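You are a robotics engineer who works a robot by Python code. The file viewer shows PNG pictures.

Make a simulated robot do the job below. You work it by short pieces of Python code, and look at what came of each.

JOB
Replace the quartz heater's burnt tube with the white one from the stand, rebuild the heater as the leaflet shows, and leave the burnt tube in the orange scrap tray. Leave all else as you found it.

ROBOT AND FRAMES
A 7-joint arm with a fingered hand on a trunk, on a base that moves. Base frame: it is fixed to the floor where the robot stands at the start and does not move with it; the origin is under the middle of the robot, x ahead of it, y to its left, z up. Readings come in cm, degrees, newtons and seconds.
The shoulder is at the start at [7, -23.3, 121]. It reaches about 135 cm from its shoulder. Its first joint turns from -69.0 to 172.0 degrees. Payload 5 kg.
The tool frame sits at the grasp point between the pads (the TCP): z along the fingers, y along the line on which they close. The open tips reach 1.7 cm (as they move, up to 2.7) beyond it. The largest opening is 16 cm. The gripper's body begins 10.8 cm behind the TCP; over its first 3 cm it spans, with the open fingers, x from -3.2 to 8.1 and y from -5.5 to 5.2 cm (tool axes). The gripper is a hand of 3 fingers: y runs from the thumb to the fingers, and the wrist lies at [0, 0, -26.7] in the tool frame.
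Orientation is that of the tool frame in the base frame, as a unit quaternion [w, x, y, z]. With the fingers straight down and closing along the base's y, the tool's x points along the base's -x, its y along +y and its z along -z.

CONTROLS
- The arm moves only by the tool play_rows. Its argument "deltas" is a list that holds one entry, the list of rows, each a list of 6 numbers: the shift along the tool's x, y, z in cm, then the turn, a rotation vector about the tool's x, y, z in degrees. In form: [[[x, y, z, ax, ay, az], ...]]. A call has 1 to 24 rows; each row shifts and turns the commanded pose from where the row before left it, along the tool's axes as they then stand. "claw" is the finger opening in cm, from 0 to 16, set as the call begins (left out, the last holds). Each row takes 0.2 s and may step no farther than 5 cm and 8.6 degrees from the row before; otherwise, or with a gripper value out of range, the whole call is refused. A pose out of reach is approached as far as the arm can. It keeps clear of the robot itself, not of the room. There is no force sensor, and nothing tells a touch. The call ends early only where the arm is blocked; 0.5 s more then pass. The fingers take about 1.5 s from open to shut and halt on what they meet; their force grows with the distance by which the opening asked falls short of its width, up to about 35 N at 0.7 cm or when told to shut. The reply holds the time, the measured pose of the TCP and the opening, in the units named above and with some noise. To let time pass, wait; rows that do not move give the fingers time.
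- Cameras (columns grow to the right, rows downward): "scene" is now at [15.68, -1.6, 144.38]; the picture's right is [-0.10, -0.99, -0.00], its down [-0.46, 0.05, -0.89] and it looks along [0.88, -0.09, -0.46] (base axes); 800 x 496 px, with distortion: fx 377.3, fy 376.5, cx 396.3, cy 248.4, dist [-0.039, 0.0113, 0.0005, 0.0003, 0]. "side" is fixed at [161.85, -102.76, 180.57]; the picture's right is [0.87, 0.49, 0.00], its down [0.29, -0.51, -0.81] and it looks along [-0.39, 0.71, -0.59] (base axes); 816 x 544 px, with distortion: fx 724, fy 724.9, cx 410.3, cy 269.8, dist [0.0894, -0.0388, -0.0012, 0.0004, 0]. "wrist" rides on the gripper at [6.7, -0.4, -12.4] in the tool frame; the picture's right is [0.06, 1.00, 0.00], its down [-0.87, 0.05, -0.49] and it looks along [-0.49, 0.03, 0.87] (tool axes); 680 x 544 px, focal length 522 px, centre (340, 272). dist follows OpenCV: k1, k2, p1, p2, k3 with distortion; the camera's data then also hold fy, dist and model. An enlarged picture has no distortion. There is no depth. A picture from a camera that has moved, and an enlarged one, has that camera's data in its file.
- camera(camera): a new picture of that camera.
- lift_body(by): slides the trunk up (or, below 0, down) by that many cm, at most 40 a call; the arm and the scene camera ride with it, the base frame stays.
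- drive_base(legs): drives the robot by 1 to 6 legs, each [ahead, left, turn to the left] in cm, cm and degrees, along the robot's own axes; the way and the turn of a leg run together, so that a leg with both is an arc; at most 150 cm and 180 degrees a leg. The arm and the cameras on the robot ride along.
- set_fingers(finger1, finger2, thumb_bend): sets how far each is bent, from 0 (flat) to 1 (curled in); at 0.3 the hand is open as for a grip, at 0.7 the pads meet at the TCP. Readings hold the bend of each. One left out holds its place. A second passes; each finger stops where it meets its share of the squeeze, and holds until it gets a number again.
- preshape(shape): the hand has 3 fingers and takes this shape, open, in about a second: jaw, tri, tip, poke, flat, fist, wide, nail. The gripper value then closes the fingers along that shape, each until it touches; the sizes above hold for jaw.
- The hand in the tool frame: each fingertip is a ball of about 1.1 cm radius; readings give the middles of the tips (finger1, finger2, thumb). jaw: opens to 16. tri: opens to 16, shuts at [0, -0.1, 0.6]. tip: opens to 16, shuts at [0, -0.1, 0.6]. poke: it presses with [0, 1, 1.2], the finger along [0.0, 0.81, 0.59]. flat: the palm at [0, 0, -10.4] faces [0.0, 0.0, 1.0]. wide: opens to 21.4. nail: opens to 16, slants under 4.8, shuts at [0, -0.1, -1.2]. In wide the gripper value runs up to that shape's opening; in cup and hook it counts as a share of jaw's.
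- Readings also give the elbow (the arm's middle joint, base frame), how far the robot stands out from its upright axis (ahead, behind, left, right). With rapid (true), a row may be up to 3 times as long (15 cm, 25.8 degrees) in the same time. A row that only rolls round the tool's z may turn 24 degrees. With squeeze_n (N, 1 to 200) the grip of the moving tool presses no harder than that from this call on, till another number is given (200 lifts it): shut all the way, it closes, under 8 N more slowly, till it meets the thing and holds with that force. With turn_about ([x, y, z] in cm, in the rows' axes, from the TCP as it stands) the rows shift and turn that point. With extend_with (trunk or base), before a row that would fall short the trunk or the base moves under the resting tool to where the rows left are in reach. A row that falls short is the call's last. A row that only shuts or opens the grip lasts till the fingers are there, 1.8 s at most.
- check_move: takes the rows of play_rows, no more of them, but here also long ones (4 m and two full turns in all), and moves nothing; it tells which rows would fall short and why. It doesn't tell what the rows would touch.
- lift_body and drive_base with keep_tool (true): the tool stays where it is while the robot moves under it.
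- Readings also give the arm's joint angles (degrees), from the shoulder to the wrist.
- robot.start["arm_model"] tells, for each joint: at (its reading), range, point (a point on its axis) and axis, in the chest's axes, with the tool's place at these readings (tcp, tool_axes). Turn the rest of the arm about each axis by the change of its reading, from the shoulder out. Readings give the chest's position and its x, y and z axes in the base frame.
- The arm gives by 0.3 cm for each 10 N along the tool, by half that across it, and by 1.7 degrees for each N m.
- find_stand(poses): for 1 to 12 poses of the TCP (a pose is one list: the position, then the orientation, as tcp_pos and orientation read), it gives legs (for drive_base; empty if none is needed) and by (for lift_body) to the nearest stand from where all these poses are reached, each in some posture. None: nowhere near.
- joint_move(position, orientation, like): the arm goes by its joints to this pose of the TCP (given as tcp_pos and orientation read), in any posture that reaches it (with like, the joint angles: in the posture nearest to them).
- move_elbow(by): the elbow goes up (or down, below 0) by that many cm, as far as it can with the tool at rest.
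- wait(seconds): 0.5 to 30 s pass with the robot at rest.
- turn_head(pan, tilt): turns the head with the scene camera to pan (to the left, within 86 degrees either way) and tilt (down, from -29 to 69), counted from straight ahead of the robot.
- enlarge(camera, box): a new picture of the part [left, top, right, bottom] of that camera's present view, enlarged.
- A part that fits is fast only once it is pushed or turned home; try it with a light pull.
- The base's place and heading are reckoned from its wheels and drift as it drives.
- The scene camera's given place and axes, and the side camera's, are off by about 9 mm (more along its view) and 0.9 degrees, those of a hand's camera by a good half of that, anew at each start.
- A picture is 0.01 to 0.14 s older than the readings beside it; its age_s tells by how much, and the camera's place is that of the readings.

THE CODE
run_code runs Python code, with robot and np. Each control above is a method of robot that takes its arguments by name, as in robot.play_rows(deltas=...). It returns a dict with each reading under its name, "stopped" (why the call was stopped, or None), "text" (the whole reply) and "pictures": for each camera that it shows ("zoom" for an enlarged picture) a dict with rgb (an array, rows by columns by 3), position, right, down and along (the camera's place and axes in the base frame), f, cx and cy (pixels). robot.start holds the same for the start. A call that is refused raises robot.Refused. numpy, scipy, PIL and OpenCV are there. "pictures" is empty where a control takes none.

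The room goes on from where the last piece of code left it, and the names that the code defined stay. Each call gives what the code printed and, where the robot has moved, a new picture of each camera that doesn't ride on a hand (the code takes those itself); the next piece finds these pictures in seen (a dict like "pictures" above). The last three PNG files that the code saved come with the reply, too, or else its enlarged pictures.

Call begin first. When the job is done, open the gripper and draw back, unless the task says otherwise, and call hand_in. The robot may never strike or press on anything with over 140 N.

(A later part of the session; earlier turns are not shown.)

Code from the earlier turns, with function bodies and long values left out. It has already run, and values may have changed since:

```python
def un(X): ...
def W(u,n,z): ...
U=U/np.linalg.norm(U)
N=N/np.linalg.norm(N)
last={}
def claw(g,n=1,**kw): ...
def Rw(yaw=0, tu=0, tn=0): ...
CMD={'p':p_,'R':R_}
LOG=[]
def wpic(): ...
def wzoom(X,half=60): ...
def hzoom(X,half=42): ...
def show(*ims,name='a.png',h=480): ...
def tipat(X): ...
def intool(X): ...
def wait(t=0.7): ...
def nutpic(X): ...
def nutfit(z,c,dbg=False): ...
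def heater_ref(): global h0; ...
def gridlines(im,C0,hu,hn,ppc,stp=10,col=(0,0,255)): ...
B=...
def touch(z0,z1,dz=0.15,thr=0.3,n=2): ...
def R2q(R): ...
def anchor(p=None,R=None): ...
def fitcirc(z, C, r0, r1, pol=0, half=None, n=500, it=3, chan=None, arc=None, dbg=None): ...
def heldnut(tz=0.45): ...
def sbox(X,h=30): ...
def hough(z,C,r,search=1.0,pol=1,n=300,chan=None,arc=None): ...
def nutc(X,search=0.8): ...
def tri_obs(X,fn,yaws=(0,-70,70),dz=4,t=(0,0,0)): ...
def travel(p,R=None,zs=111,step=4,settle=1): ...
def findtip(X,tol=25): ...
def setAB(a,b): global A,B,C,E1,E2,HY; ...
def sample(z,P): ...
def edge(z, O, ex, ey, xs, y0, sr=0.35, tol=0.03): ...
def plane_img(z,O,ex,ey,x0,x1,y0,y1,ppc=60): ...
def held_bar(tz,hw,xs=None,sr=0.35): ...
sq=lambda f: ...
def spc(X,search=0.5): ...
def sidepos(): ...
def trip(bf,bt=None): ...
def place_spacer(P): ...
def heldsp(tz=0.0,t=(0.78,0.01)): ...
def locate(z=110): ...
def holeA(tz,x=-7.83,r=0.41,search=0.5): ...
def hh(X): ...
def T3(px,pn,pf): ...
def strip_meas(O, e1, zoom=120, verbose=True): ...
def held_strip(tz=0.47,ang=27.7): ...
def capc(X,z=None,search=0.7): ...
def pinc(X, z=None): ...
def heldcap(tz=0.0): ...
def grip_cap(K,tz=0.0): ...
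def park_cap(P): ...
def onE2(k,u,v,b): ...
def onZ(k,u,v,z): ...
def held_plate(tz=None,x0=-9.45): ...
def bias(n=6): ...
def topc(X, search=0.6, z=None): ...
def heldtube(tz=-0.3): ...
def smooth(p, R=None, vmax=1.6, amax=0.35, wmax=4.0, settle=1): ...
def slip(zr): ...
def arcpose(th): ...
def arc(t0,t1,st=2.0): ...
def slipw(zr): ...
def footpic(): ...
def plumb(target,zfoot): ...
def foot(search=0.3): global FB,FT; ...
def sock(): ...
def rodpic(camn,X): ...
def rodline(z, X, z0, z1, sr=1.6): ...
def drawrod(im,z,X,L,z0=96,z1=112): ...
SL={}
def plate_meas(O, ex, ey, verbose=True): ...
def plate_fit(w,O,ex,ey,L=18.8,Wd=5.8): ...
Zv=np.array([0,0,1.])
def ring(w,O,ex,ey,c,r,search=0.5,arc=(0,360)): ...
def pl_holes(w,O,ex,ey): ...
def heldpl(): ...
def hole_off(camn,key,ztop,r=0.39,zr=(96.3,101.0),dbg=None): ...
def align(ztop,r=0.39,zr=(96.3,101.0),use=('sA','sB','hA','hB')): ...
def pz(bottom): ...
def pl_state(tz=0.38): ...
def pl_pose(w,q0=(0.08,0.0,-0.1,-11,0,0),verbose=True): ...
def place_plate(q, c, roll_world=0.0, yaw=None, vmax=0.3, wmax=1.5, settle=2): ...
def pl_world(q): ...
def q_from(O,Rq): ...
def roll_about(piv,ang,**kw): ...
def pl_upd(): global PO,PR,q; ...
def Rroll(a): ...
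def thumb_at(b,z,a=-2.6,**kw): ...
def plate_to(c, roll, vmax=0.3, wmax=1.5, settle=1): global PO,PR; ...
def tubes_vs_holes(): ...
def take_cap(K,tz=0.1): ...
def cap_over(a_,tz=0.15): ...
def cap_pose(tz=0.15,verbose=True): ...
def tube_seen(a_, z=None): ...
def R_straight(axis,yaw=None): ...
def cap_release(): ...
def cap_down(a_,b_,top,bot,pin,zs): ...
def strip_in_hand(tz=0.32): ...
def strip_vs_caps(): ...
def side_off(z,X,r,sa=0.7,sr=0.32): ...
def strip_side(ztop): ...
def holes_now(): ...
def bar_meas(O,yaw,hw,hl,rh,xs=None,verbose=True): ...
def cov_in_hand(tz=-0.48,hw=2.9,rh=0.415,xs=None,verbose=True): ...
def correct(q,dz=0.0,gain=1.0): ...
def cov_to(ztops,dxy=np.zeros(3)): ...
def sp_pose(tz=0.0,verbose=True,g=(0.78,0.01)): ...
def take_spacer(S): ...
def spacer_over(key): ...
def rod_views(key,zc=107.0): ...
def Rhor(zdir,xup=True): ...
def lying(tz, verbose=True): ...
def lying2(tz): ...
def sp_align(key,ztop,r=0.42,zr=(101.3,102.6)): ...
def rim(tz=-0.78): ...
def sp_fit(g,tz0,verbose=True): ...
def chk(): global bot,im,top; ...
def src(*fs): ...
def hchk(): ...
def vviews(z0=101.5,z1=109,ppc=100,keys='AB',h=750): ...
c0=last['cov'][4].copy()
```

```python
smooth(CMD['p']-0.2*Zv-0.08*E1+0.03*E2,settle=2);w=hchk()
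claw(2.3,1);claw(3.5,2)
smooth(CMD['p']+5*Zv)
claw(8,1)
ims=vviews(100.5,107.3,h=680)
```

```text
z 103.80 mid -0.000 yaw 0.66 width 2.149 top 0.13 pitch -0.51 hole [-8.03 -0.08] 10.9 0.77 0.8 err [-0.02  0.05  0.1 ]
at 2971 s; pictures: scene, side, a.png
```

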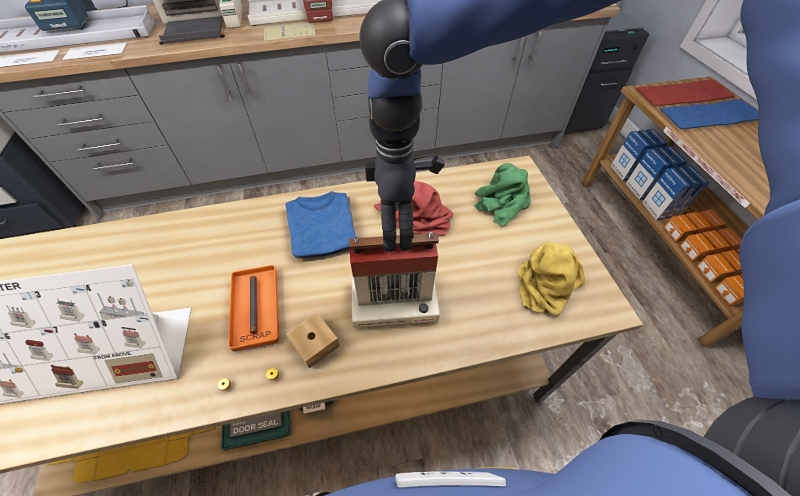

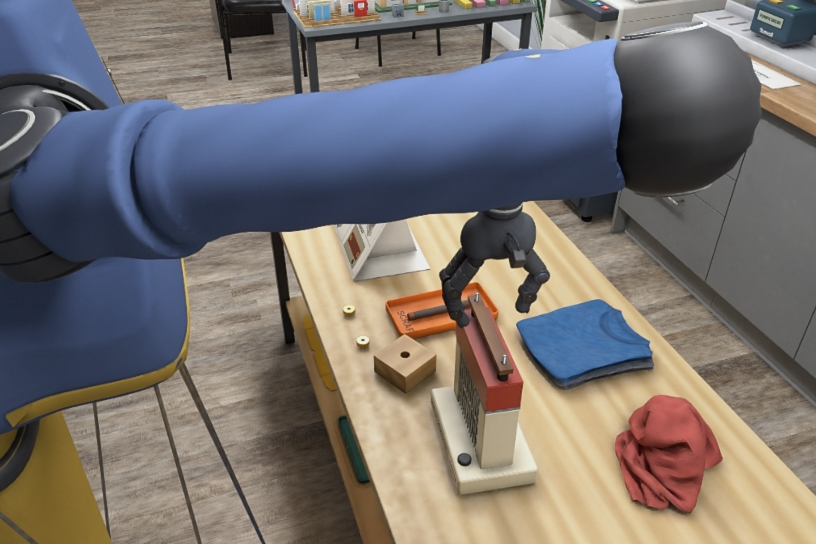

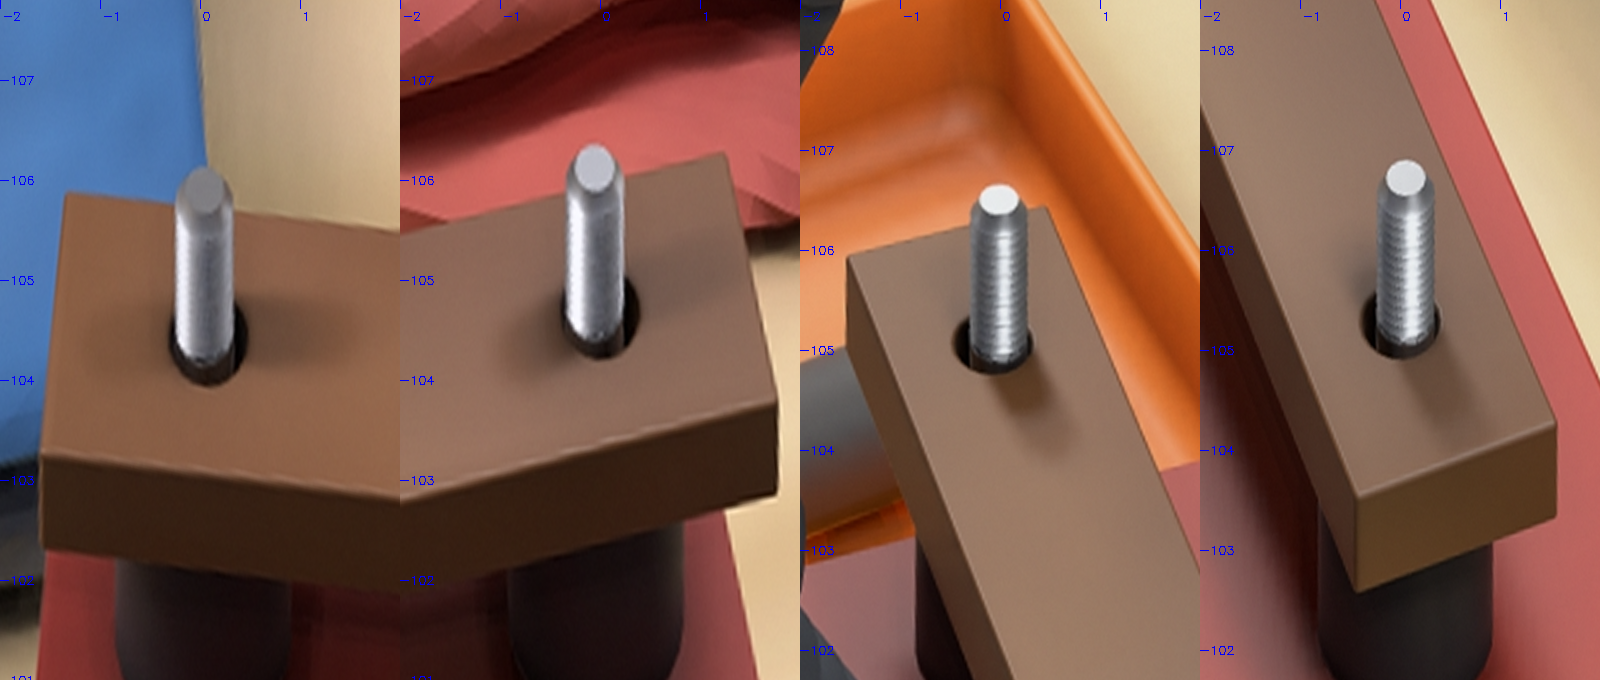

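```python
travel(W(77.95,60.3,86),Rw(0),zs=111,settle=3)
claw(4,2)
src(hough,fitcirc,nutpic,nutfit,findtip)
n1=nutc(W(77.95,60.3,78.28),1.0);print(un(n1[0]),n1[1:3])
n2=nutc(W(67.0,60.3,78.28),1.5);print(un(n2[0]),n2[1:3])
show(wpic(),n1[3],n2[3])
```

```text
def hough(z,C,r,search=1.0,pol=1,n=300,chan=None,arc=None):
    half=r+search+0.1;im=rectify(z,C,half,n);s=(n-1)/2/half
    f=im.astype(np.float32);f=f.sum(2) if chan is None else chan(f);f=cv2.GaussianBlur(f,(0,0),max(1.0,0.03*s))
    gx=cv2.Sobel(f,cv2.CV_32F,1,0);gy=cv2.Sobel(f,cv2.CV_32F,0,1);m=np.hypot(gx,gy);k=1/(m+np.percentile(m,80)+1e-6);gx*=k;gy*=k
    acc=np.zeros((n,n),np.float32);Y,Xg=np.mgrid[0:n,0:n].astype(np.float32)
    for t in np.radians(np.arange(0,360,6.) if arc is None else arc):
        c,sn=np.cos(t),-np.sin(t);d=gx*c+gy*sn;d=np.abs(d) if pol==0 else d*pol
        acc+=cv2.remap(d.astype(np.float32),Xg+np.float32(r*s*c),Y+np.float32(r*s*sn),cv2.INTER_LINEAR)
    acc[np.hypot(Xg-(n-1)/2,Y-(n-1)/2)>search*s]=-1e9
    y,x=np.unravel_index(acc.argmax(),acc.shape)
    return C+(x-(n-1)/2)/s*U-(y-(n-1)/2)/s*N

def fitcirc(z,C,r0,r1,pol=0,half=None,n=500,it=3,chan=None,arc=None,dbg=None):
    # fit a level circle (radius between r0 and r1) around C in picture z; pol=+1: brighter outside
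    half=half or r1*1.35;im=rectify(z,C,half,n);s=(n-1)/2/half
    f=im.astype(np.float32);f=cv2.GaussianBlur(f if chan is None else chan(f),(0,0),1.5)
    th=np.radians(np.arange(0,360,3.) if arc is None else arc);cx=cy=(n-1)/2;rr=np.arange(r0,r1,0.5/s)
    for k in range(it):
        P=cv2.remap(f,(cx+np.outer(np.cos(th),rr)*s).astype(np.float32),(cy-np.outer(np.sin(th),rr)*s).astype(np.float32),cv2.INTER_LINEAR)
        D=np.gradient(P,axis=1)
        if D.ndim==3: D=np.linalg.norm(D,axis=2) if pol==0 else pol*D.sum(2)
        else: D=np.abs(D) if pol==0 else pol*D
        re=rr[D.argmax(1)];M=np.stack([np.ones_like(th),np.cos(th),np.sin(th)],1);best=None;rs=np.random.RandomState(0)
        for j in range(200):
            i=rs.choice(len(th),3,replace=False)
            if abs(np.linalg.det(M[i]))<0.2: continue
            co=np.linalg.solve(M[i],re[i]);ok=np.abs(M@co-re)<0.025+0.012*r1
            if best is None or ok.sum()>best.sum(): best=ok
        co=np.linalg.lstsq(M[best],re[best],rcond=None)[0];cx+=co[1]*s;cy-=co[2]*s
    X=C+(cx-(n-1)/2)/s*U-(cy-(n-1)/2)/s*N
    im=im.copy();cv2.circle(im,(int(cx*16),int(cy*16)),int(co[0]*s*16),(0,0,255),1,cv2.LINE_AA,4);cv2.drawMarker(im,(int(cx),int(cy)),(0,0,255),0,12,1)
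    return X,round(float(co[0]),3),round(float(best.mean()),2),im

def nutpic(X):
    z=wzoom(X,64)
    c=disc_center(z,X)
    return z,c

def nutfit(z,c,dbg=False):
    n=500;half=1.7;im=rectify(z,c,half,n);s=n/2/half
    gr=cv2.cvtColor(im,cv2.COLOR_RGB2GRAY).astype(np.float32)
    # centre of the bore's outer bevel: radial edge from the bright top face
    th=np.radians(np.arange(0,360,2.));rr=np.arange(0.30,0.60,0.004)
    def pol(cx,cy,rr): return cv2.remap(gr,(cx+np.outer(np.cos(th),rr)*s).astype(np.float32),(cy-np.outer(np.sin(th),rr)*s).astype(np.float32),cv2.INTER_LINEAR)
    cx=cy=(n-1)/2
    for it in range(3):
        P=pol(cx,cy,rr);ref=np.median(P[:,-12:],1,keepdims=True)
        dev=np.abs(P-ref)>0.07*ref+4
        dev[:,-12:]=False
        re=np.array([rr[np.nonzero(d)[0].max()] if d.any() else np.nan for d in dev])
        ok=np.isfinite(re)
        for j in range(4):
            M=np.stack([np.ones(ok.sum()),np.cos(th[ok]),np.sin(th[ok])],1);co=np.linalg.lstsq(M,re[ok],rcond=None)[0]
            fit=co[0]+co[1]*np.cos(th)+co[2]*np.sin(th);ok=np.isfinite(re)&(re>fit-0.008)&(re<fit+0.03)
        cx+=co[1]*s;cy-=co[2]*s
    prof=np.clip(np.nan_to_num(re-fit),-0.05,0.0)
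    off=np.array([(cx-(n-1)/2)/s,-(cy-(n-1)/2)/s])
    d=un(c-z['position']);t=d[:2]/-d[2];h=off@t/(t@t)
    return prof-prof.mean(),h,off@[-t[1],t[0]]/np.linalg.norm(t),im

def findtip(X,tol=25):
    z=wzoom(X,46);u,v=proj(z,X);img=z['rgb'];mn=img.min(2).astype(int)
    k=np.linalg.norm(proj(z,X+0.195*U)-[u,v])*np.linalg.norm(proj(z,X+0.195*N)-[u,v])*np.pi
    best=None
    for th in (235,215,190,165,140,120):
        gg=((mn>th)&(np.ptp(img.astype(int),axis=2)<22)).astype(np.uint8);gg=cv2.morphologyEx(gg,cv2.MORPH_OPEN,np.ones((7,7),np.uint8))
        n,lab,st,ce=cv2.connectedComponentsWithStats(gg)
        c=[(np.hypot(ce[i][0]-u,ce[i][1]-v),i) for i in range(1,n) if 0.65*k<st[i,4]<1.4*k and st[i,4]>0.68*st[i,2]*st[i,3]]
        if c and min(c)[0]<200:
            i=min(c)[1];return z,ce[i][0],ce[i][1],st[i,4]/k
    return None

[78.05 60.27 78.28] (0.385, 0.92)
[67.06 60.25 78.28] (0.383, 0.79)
at 2979 s; pictures: scene, side, a.png
```

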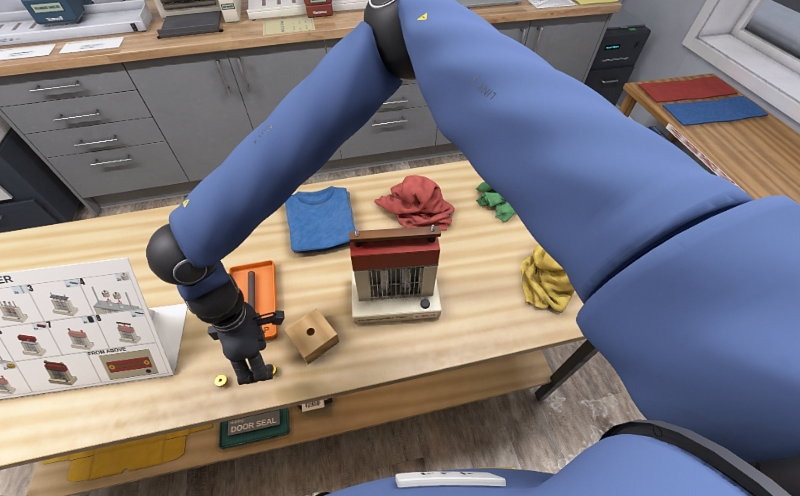

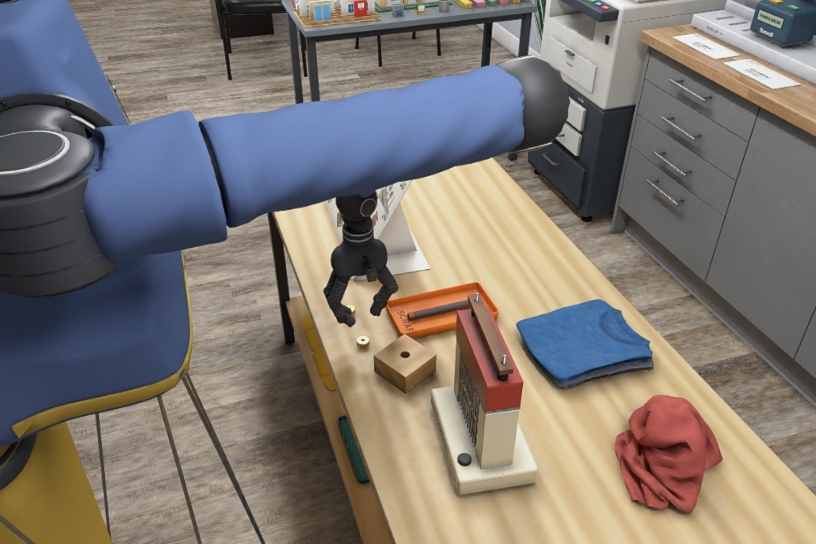

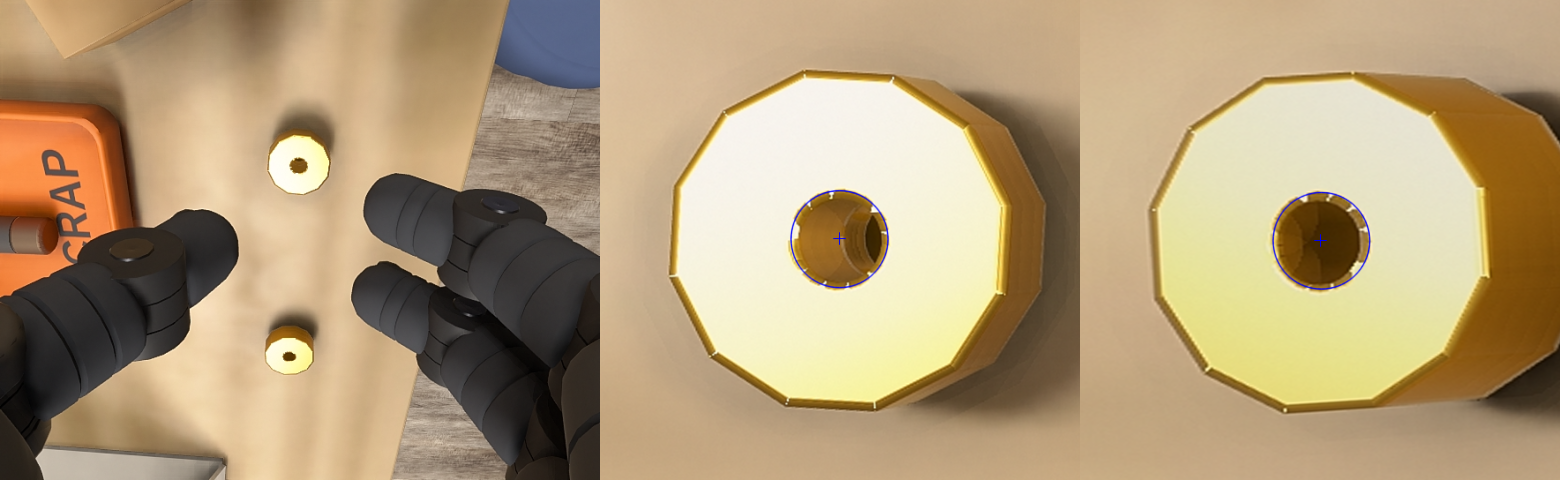

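```python
r=robot.preshape(shape='nail');last['r']=r
for g in (3.4,2.4,1.8,3.4):
    r=claw(g,3);print(g,r['finger_gap'],r['fingertips'])
NUT=n1[0].copy();R0=Rw(0)
smooth(np.r_[NUT[:2],80.0]-0.25*R0[:,1],R0,settle=3)
n1=nutc(NUT,0.6);print(un(n1[0]),n1[1:3],intool(n1[0]))
show(wpic(),sbox(NUT,36))
```

```text
3.4 3.31 [[1.49, 2.66, -1.2], [-1.54, 2.72, -1.22], [0.03, -2.85, -1.27]]
2.4 2.24 [[1.49, 2.21, -1.16], [-1.48, 2.22, -1.14], [0.0, -2.32, -1.32]]
1.8 1.72 [[1.51, 2.01, -1.22], [-1.52, 1.91, -1.24], [0.11, -2.1, -1.39]]
3.4 3.38 [[1.51, 2.72, -1.14], [-1.47, 2.66, -1.27], [0.06, -2.92, -1.3]]
[78.01 60.24 78.28] (0.392, 0.84) [-0.04  0.28  1.72]
at 2989 s; pictures: scene, side, a.png
```

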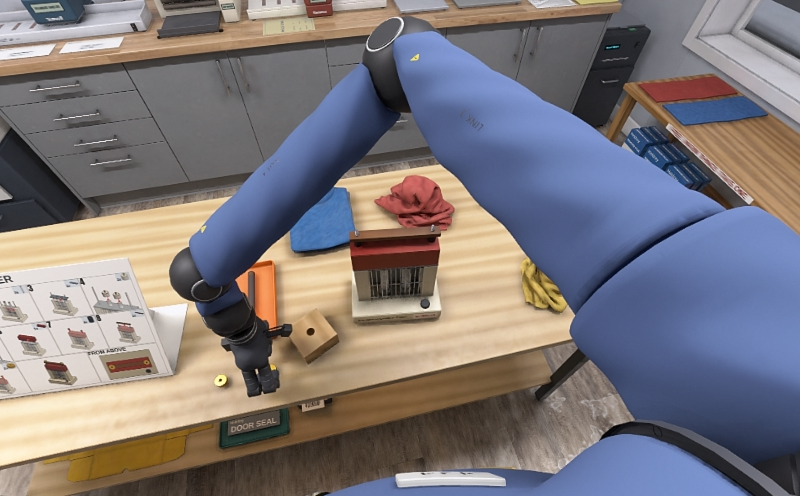

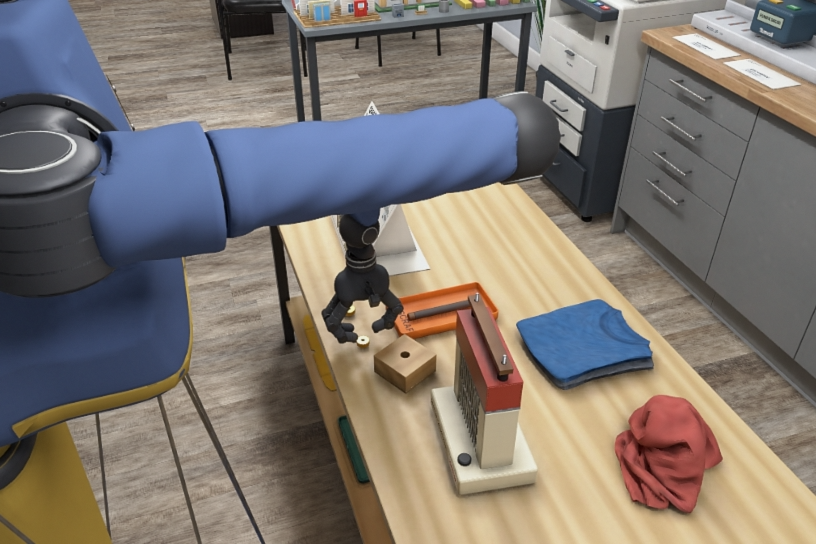

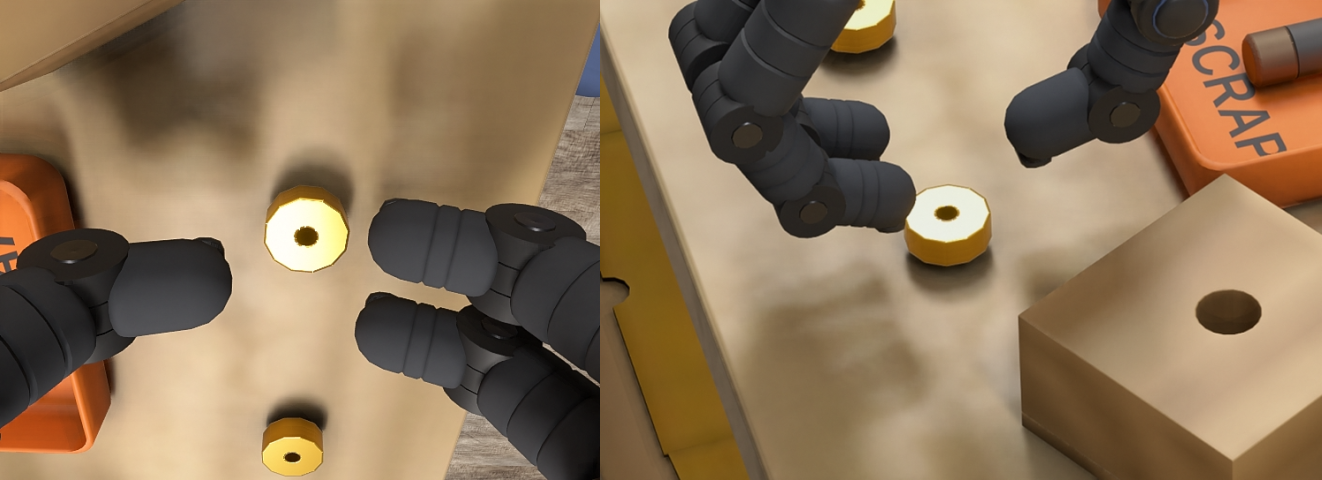

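```python
NUT=n1[0].copy()
claw(2.9,2)
smooth(np.r_[NUT[:2],78.0]-0.22*R0[:,1],R0,settle=3)
n1=nutc(NUT,0.6);print(un(n1[0]),n1[1:3],intool(n1[0]),last['r']['fingertips'])
show(wpic(),sbox(NUT+3*N,40),hzoom(NUT+4*N,50))
```

```text
[77.98 60.22 78.28] (0.388, 0.86) [-0.03  0.24 -0.28] [[1.54, 2.5, -1.07], [-1.52, 2.46, -1.09], [-0.07, -2.62, -1.25]]
at 2992 s; pictures: scene, side, a.png
```

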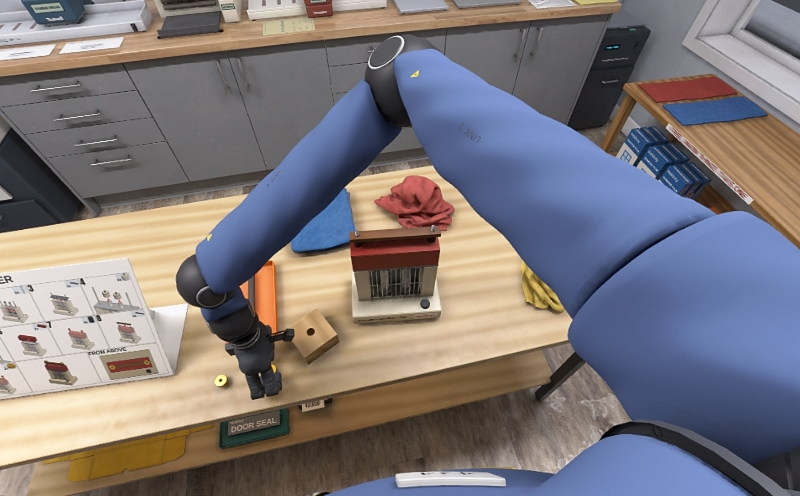

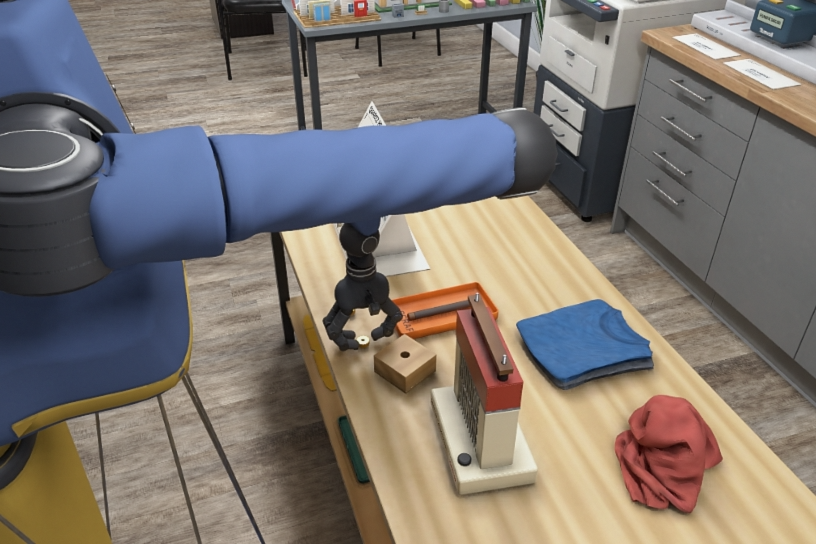

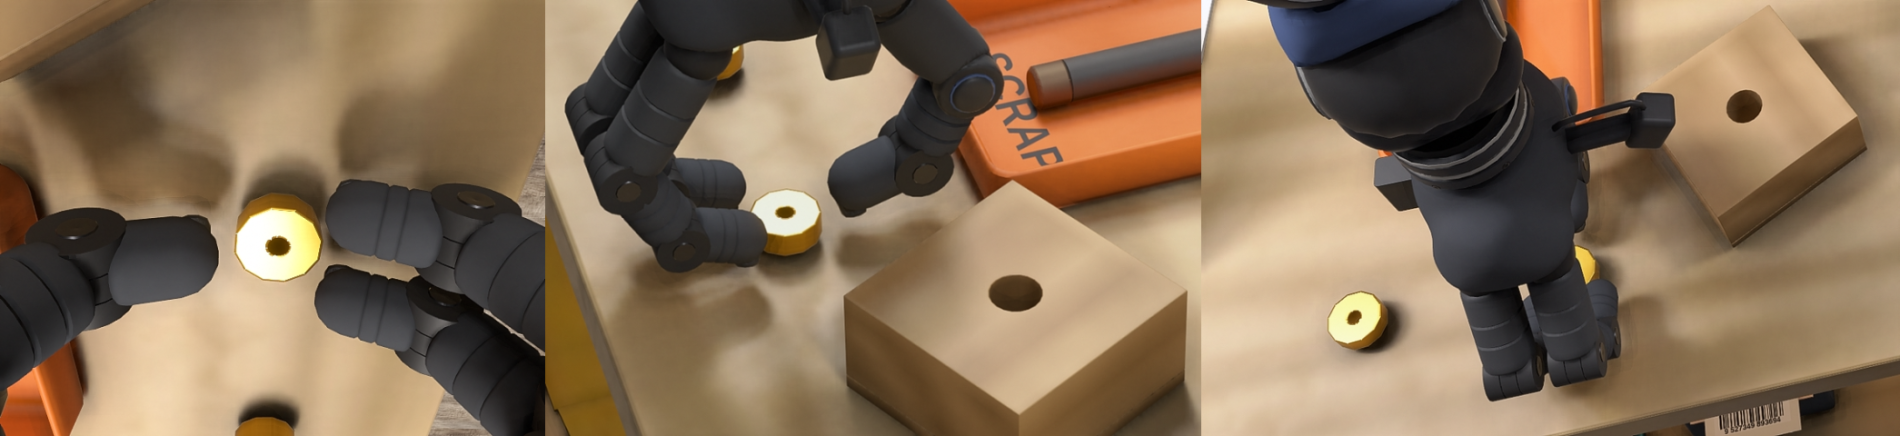

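```python
NUT=n1[0].copy()
smooth(np.r_[NUT[:2],76.9]-0.25*R0[:,1],R0,vmax=0.4,settle=2);print(un(LOG[-1][:3]))
def nchk(tz=-1.3,g=(0,0.25),v=True):
    X=CMD['p']+CMD['R']@np.array([g[0],g[1],tz]);c=nutc(X,0.6);t=intool(c[0])
    if v: print('z %.2f nut'%CMD['p'][2],t,c[1:3],last['r']['fingertips'])
    return c,t
nchk()
r=claw(0.6,3,squeeze_n=8);wait(0.5);print(r['finger_gap']);nchk()
smooth(CMD['p']+0.5*Zv);wait(1);c,t=nchk()
show(wpic(),sbox(NUT,25),c[3])
```

```text
[-0.04 -0.05  0.22]
z 76.90 nut [ 0.01  0.21 -1.3 ] (0.394, 0.86) [[1.54, 2.5, -1.07], [-1.52, 2.46, -1.09], [-0.07, -2.62, -1.25]]
1.96
z 76.90 nut [-0.11  0.17 -1.3 ] (0.388, 0.81) [[1.47, 1.76, -1.13], [-1.48, 2.05, -1.15], [0.03, -2.25, -1.41]]
z 77.40 nut [-0.1   0.17 -1.3 ] (0.386, 0.88) [[1.51, 1.64, -1.13], [-1.54, 2.07, -1.29], [0.03, -2.01, -1.3]]
at 2998 s; pictures: scene, side, a.png
```

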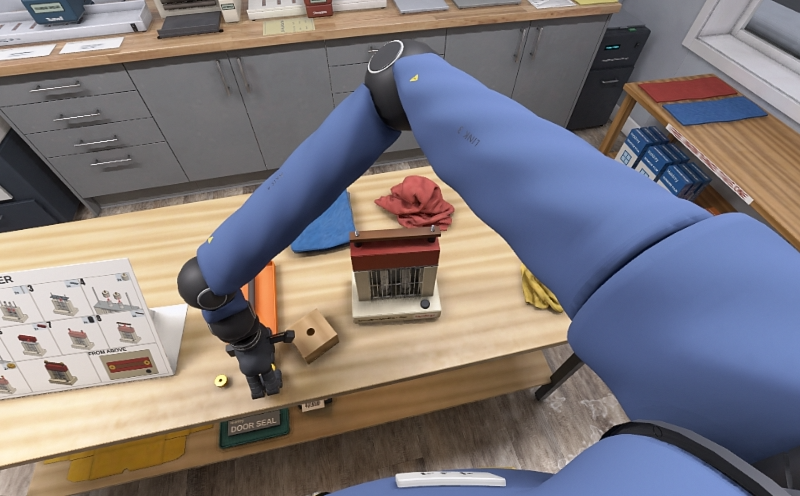

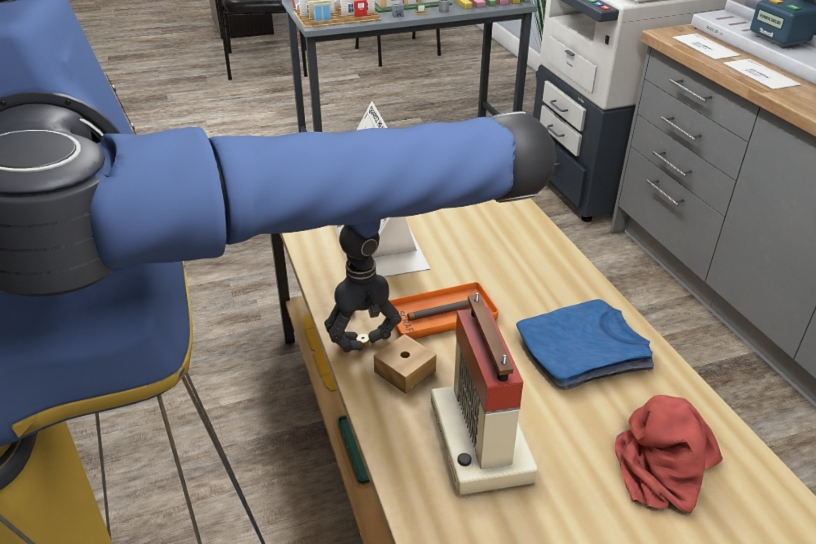

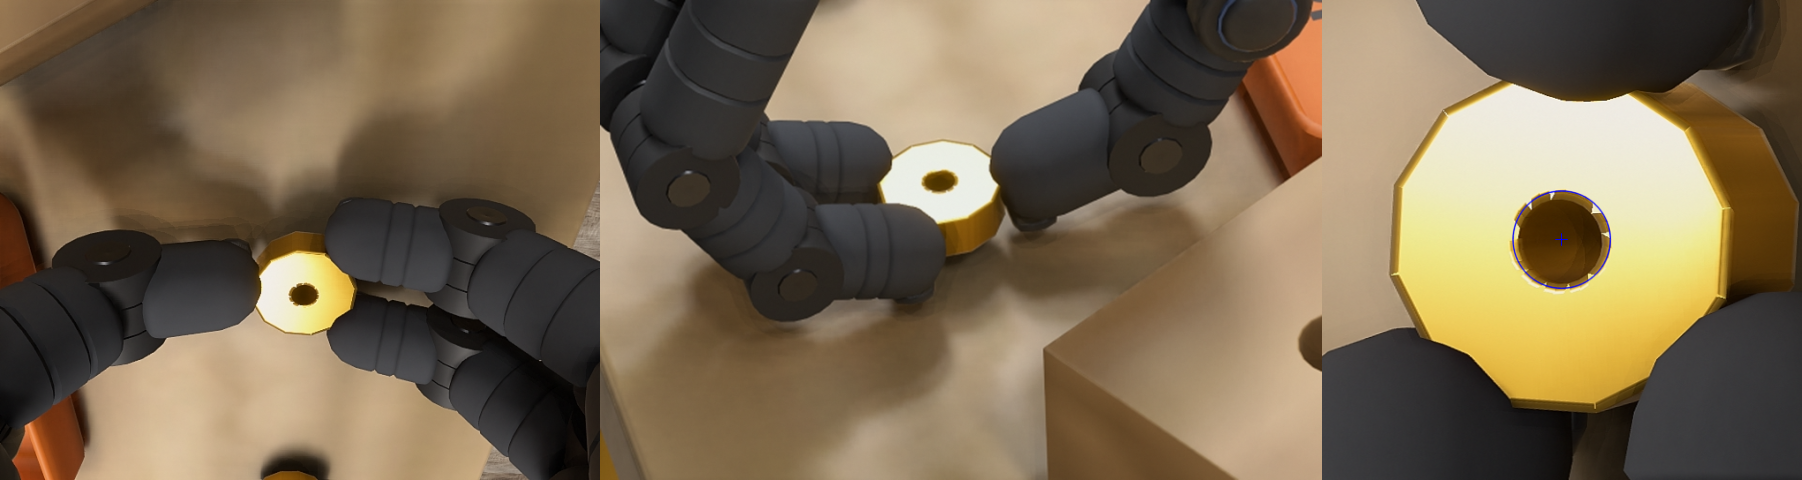

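```python
wait(3);nchk()
smooth(CMD['p']+0.7*Zv,amax=0.6);nchk()
smooth(CMD['p']-2.0*U,amax=0.8);nchk()
smooth(CMD['p']+2.0*U,amax=0.8);wait(4);c,t=nchk()
show(wpic(),sbox(NUT,25),c[3])
```

```text
z 77.40 nut [-0.09  0.18 -1.3 ] (0.383, 0.82) [[1.51, 1.64, -1.13], [-1.54, 2.07, -1.29], [0.03, -2.01, -1.3]]
z 78.10 nut [-0.1   0.17 -1.3 ] (0.387, 0.87) [[1.51, 1.64, -1.13], [-1.54, 2.07, -1.29], [0.03, -2.01, -1.3]]
z 78.10 nut [-0.1   0.17 -1.3 ] (0.386, 0.82) [[1.51, 1.64, -1.13], [-1.54, 2.07, -1.29], [0.03, -2.01, -1.3]]
z 78.10 nut [-0.1   0.18 -1.3 ] (0.385, 0.84) [[1.51, 1.64, -1.13], [-1.5, 1.9, -1.27], [0.05, -2.06, -1.35]]
at 3008 s; pictures: scene, side, a.png
```

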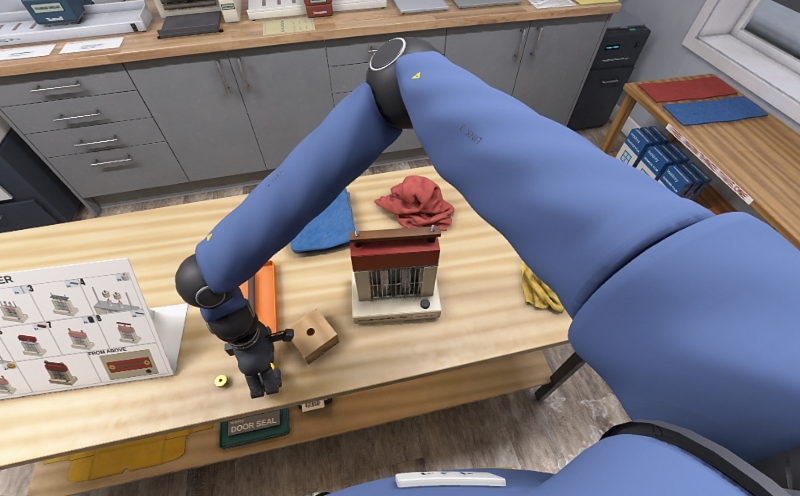

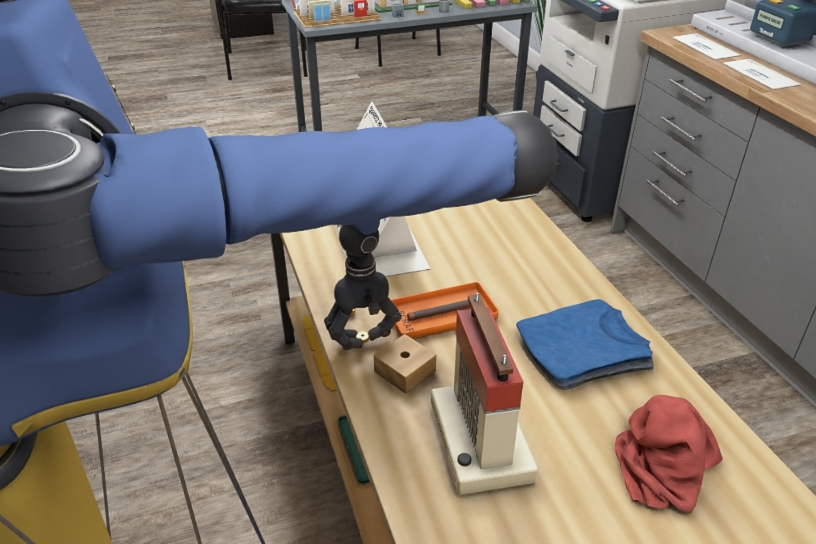

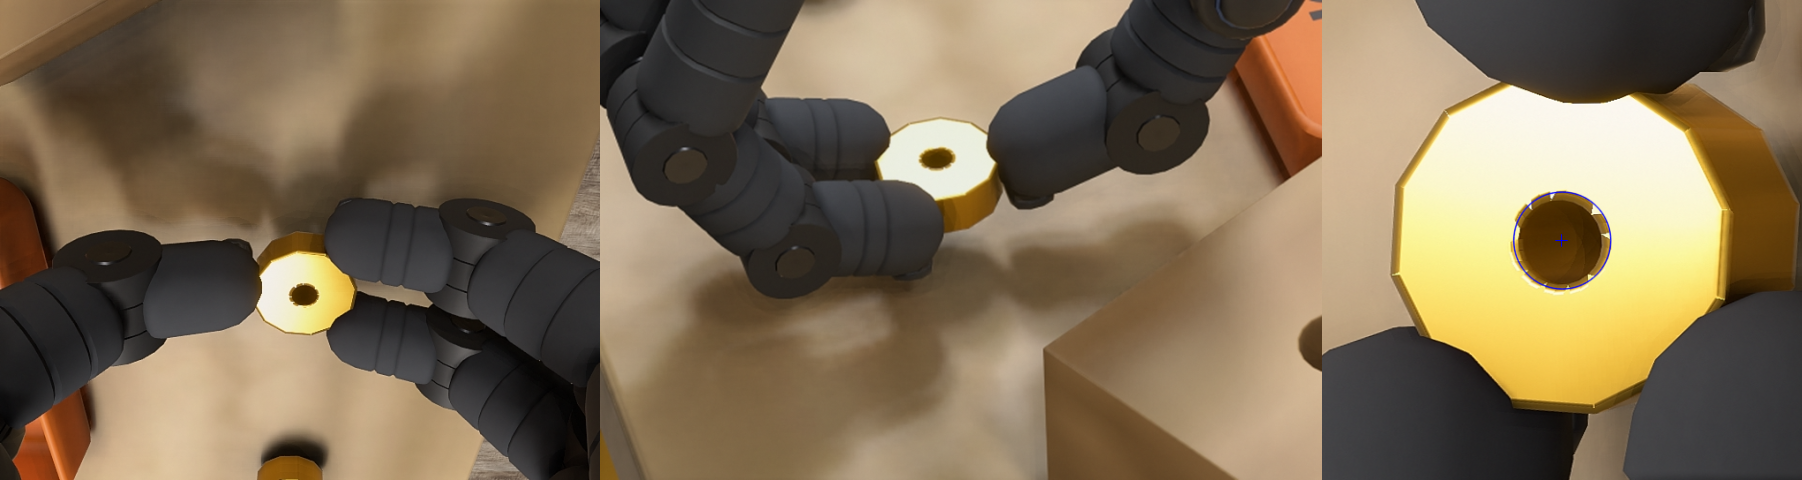

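```python
def nheld():
    c,t=nchk();assert abs(t[0]+0.1)<0.2 and abs(t[1]-0.17)<0.2 and c[2]>0.5,'nut moved';return c,t
smooth(np.r_[CMD['p'][:2],83]);nheld()
smooth(W(86,72,84));nheld()
smooth(W(88,74,108),Rw(HY),vmax=2.0);nheld()
RN=Rw(HY)
smooth(np.r_[B[:2],108]+1.5*E1*0-RN@np.array([-0.1,0.17,0]),RN,vmax=2.0,settle=3);c,t=nheld()
print(tipat(B),B)
show(wpic(),sbox(B+1.5*Zv,30),hzoom(B+Zv,30))
```

```text
z 83.00 nut [-0.11  0.18 -1.3 ] (0.388, 0.82) [[1.51, 1.64, -1.13], [-1.5, 1.9, -1.27], [0.05, -2.06, -1.35]]
z 84.00 nut [-0.12  0.19 -1.3 ] (0.391, 0.85) [[1.51, 1.64, -1.13], [-1.5, 1.9, -1.27], [0.05, -2.06, -1.35]]
z 108.00 nut [-0.11  0.15 -1.3 ] (0.395, 0.86) [[1.51, 1.64, -1.13], [-1.5, 1.9, -1.27], [0.01, -2.19, -1.29]]
z 108.00 nut [-0.11  0.15 -1.3 ] (0.399, 0.81) [[1.51, 1.64, -1.13], [-1.53, 1.9, -1.21], [0.05, -2.08, -1.3]]
[135.93 -25.87 105.46] [135.86 -25.98 105.46]
at 3024 s; pictures: scene, side, a.png
```

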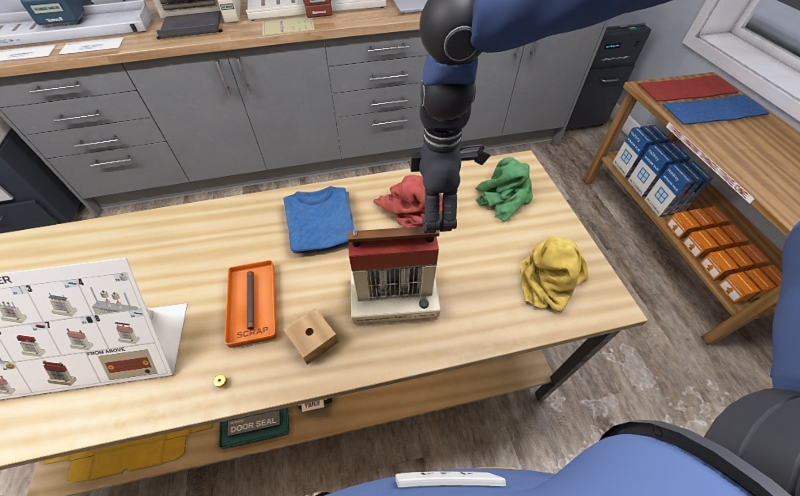

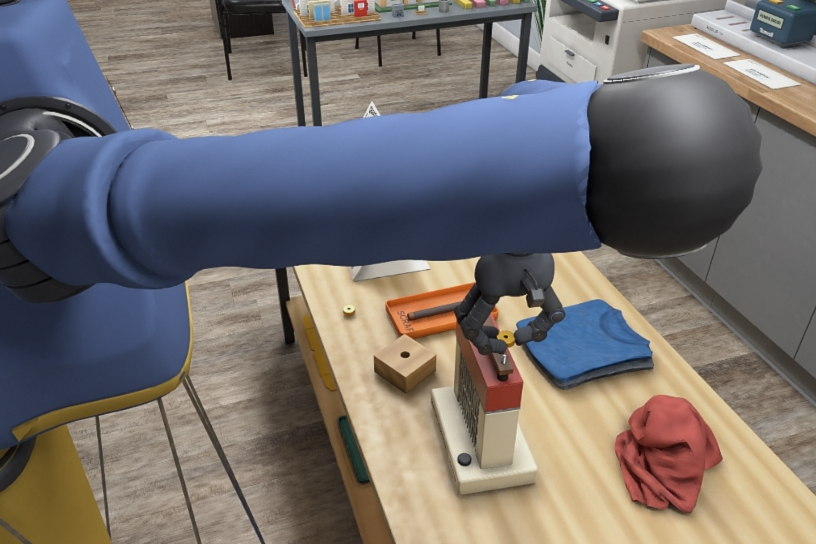

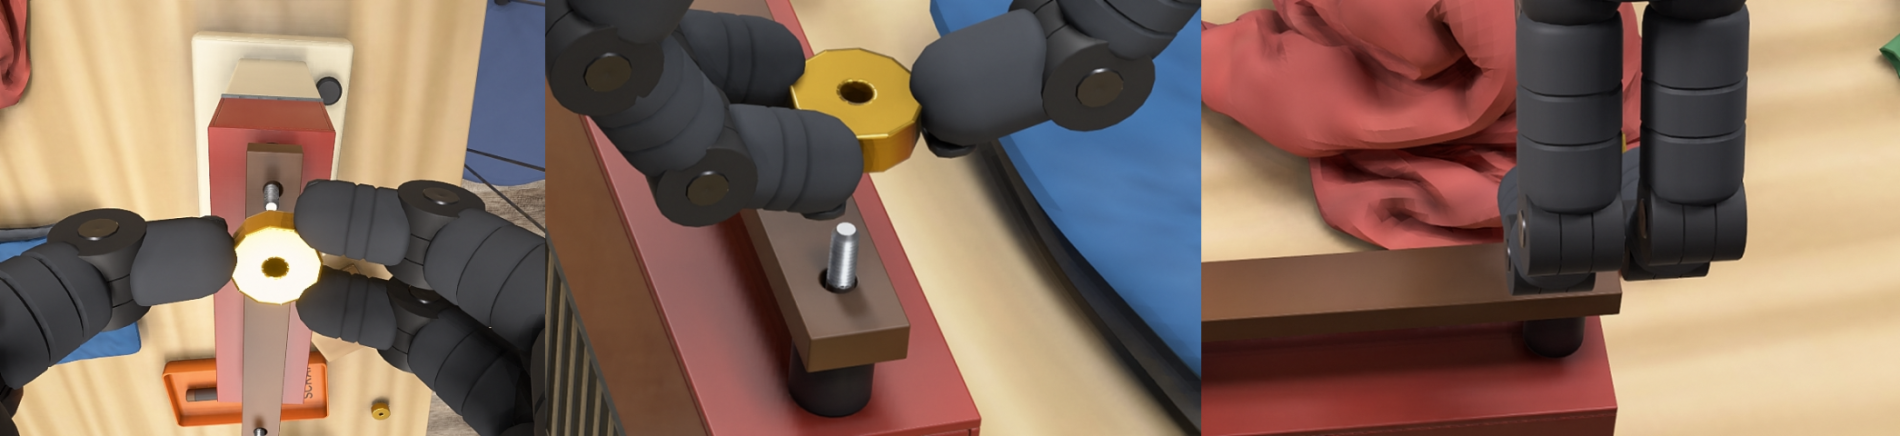

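```python
tips_=[tipat(B) for i in range(2)];TB=np.mean(tips_,0);print(tips_)
c,t=nheld();gN=np.array([t[0],t[1],0])
smooth(np.r_[TB[:2],106.2]-RN@gN,RN,settle=3);c,t=nheld();print(un(LOG[-1][:3]))
def sview(key,z0,z1,ppc=120,hw=2.2):
    X=SL[key][0];x0=-0.75;z=sbox(np.r_[X[:2],(z0+z1)/2+1.2]+x0*SL[key][1][2],22)
    v=X-np.array(z['position']);e=np.cross(v,Zv);e/=np.linalg.norm(e)
    if e@(E1+E2)<0:e=-e
    return plane_img(z,np.r_[X[:2],0]+x0*e,e,Zv,-hw,hw,z0+1.2,z1+1.2,ppc=ppc)
show(sview('B',103,109),wzoom(CMD['p'],90),h=720)
```

```text
[array([135.93, -25.87, 105.46]), array([135.93, -25.87, 105.46])]
z 108.00 nut [-0.11  0.15 -1.3 ] (0.398, 0.84) [[1.51, 1.64, -1.13], [-1.53, 1.9, -1.21], [0.05, -2.08, -1.3]]
z 106.20 nut [-0.11  0.15 -1.3 ] (0.399, 0.85) [[1.51, 1.64, -1.13], [-1.53, 1.9, -1.21], [0.05, -2.08, -1.3]]
[ 0.01 -0.    0.03]
at 3026 s; pictures: scene, side, a.png
```

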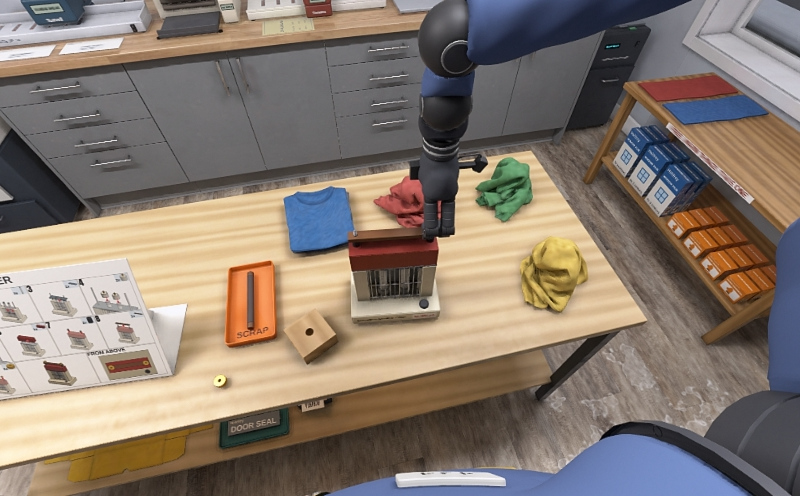

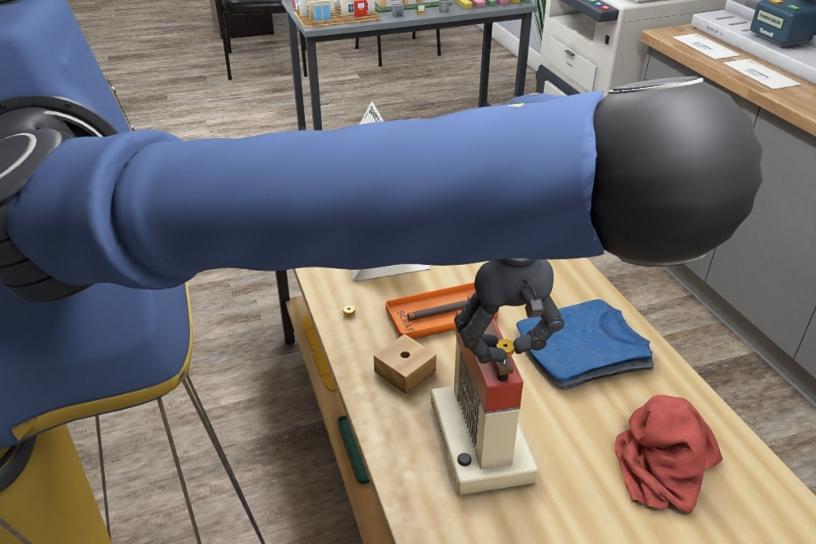

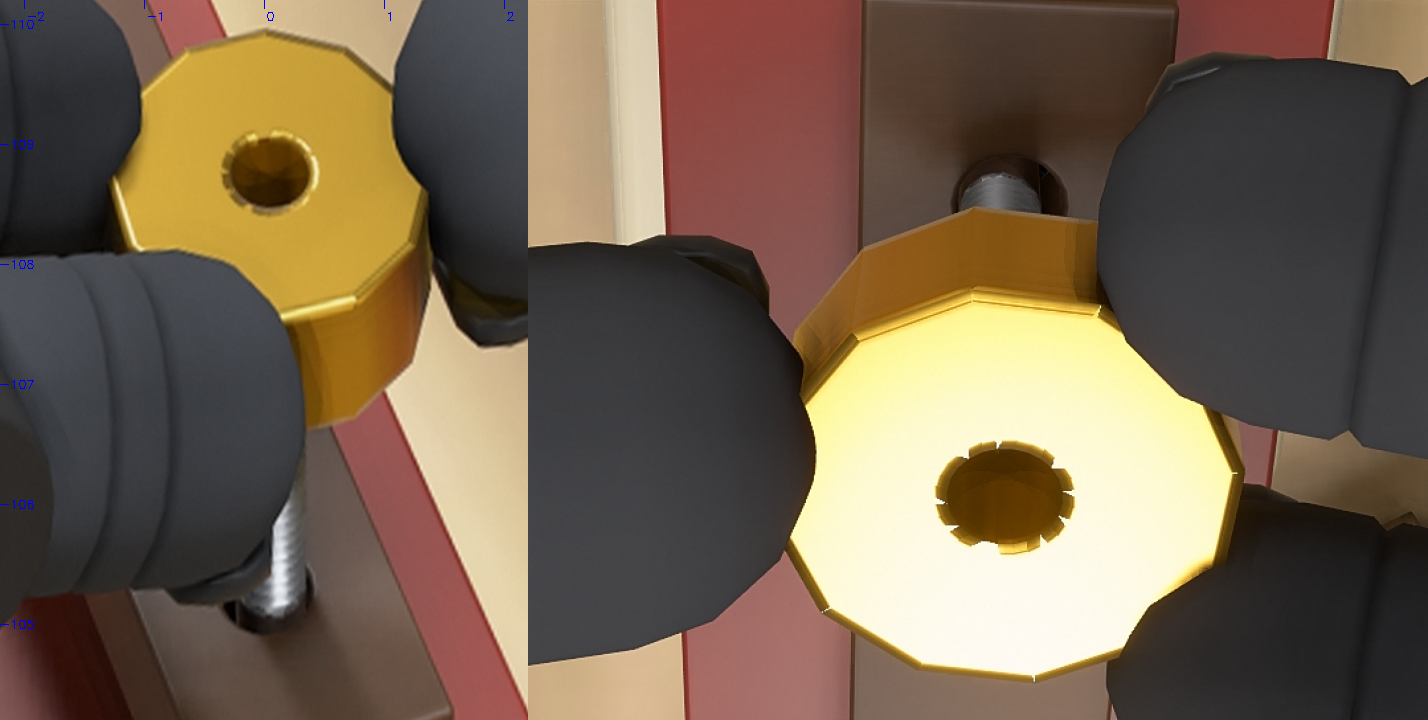

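```python
heater_ref()
for z in (105.85,105.65,105.45,105.25,105.0):
    smooth(np.r_[TB[:2],z]-RN@gN,RN,settle=2);c,t=nchk();print('   err',un(LOG[-1][:3]))
    if np.abs(t[:2]-gN[:2]).max()>0.08: print('shift');break
show(sview('B',103,109),wzoom(CMD['p'],90),h=720)
```

```text
z 105.85 nut [-0.1   0.18 -1.3 ] (0.393, 0.85) [[1.51, 1.64, -1.13], [-1.48, 1.96, -1.04], [0.05, -2.08, -1.3]]
   err [ 0.06 -0.    0.15]
z 105.65 nut [-0.1   0.18 -1.3 ] (0.392, 0.87) [[1.51, 1.64, -1.13], [-1.48, 1.96, -1.04], [0.05, -2.08, -1.3]]
   err [-0.04 -0.03  0.11]
z 105.45 nut [-0.1   0.18 -1.3 ] (0.393, 0.82) [[1.51, 1.64, -1.13], [-1.48, 1.96, -1.04], [0.05, -2.08, -1.3]]
   err [0.02 0.1  0.02]
z 105.25 nut [-0.1   0.18 -1.3 ] (0.393, 0.8) [[1.51, 1.64, -1.13], [-1.48, 1.96, -1.04], [0.05, -2.08, -1.3]]
   err [0.14 0.03 0.1 ]
z 105.00 nut [-0.1   0.19 -1.3 ] (0.393, 0.82) [[1.51, 1.64, -1.13], [-1.48, 1.96, -1.04], [0.05, -2.08, -1.3]]
   err [-0.04  0.06  0.  ]
at 3031 s; pictures: scene, side, a.png
```

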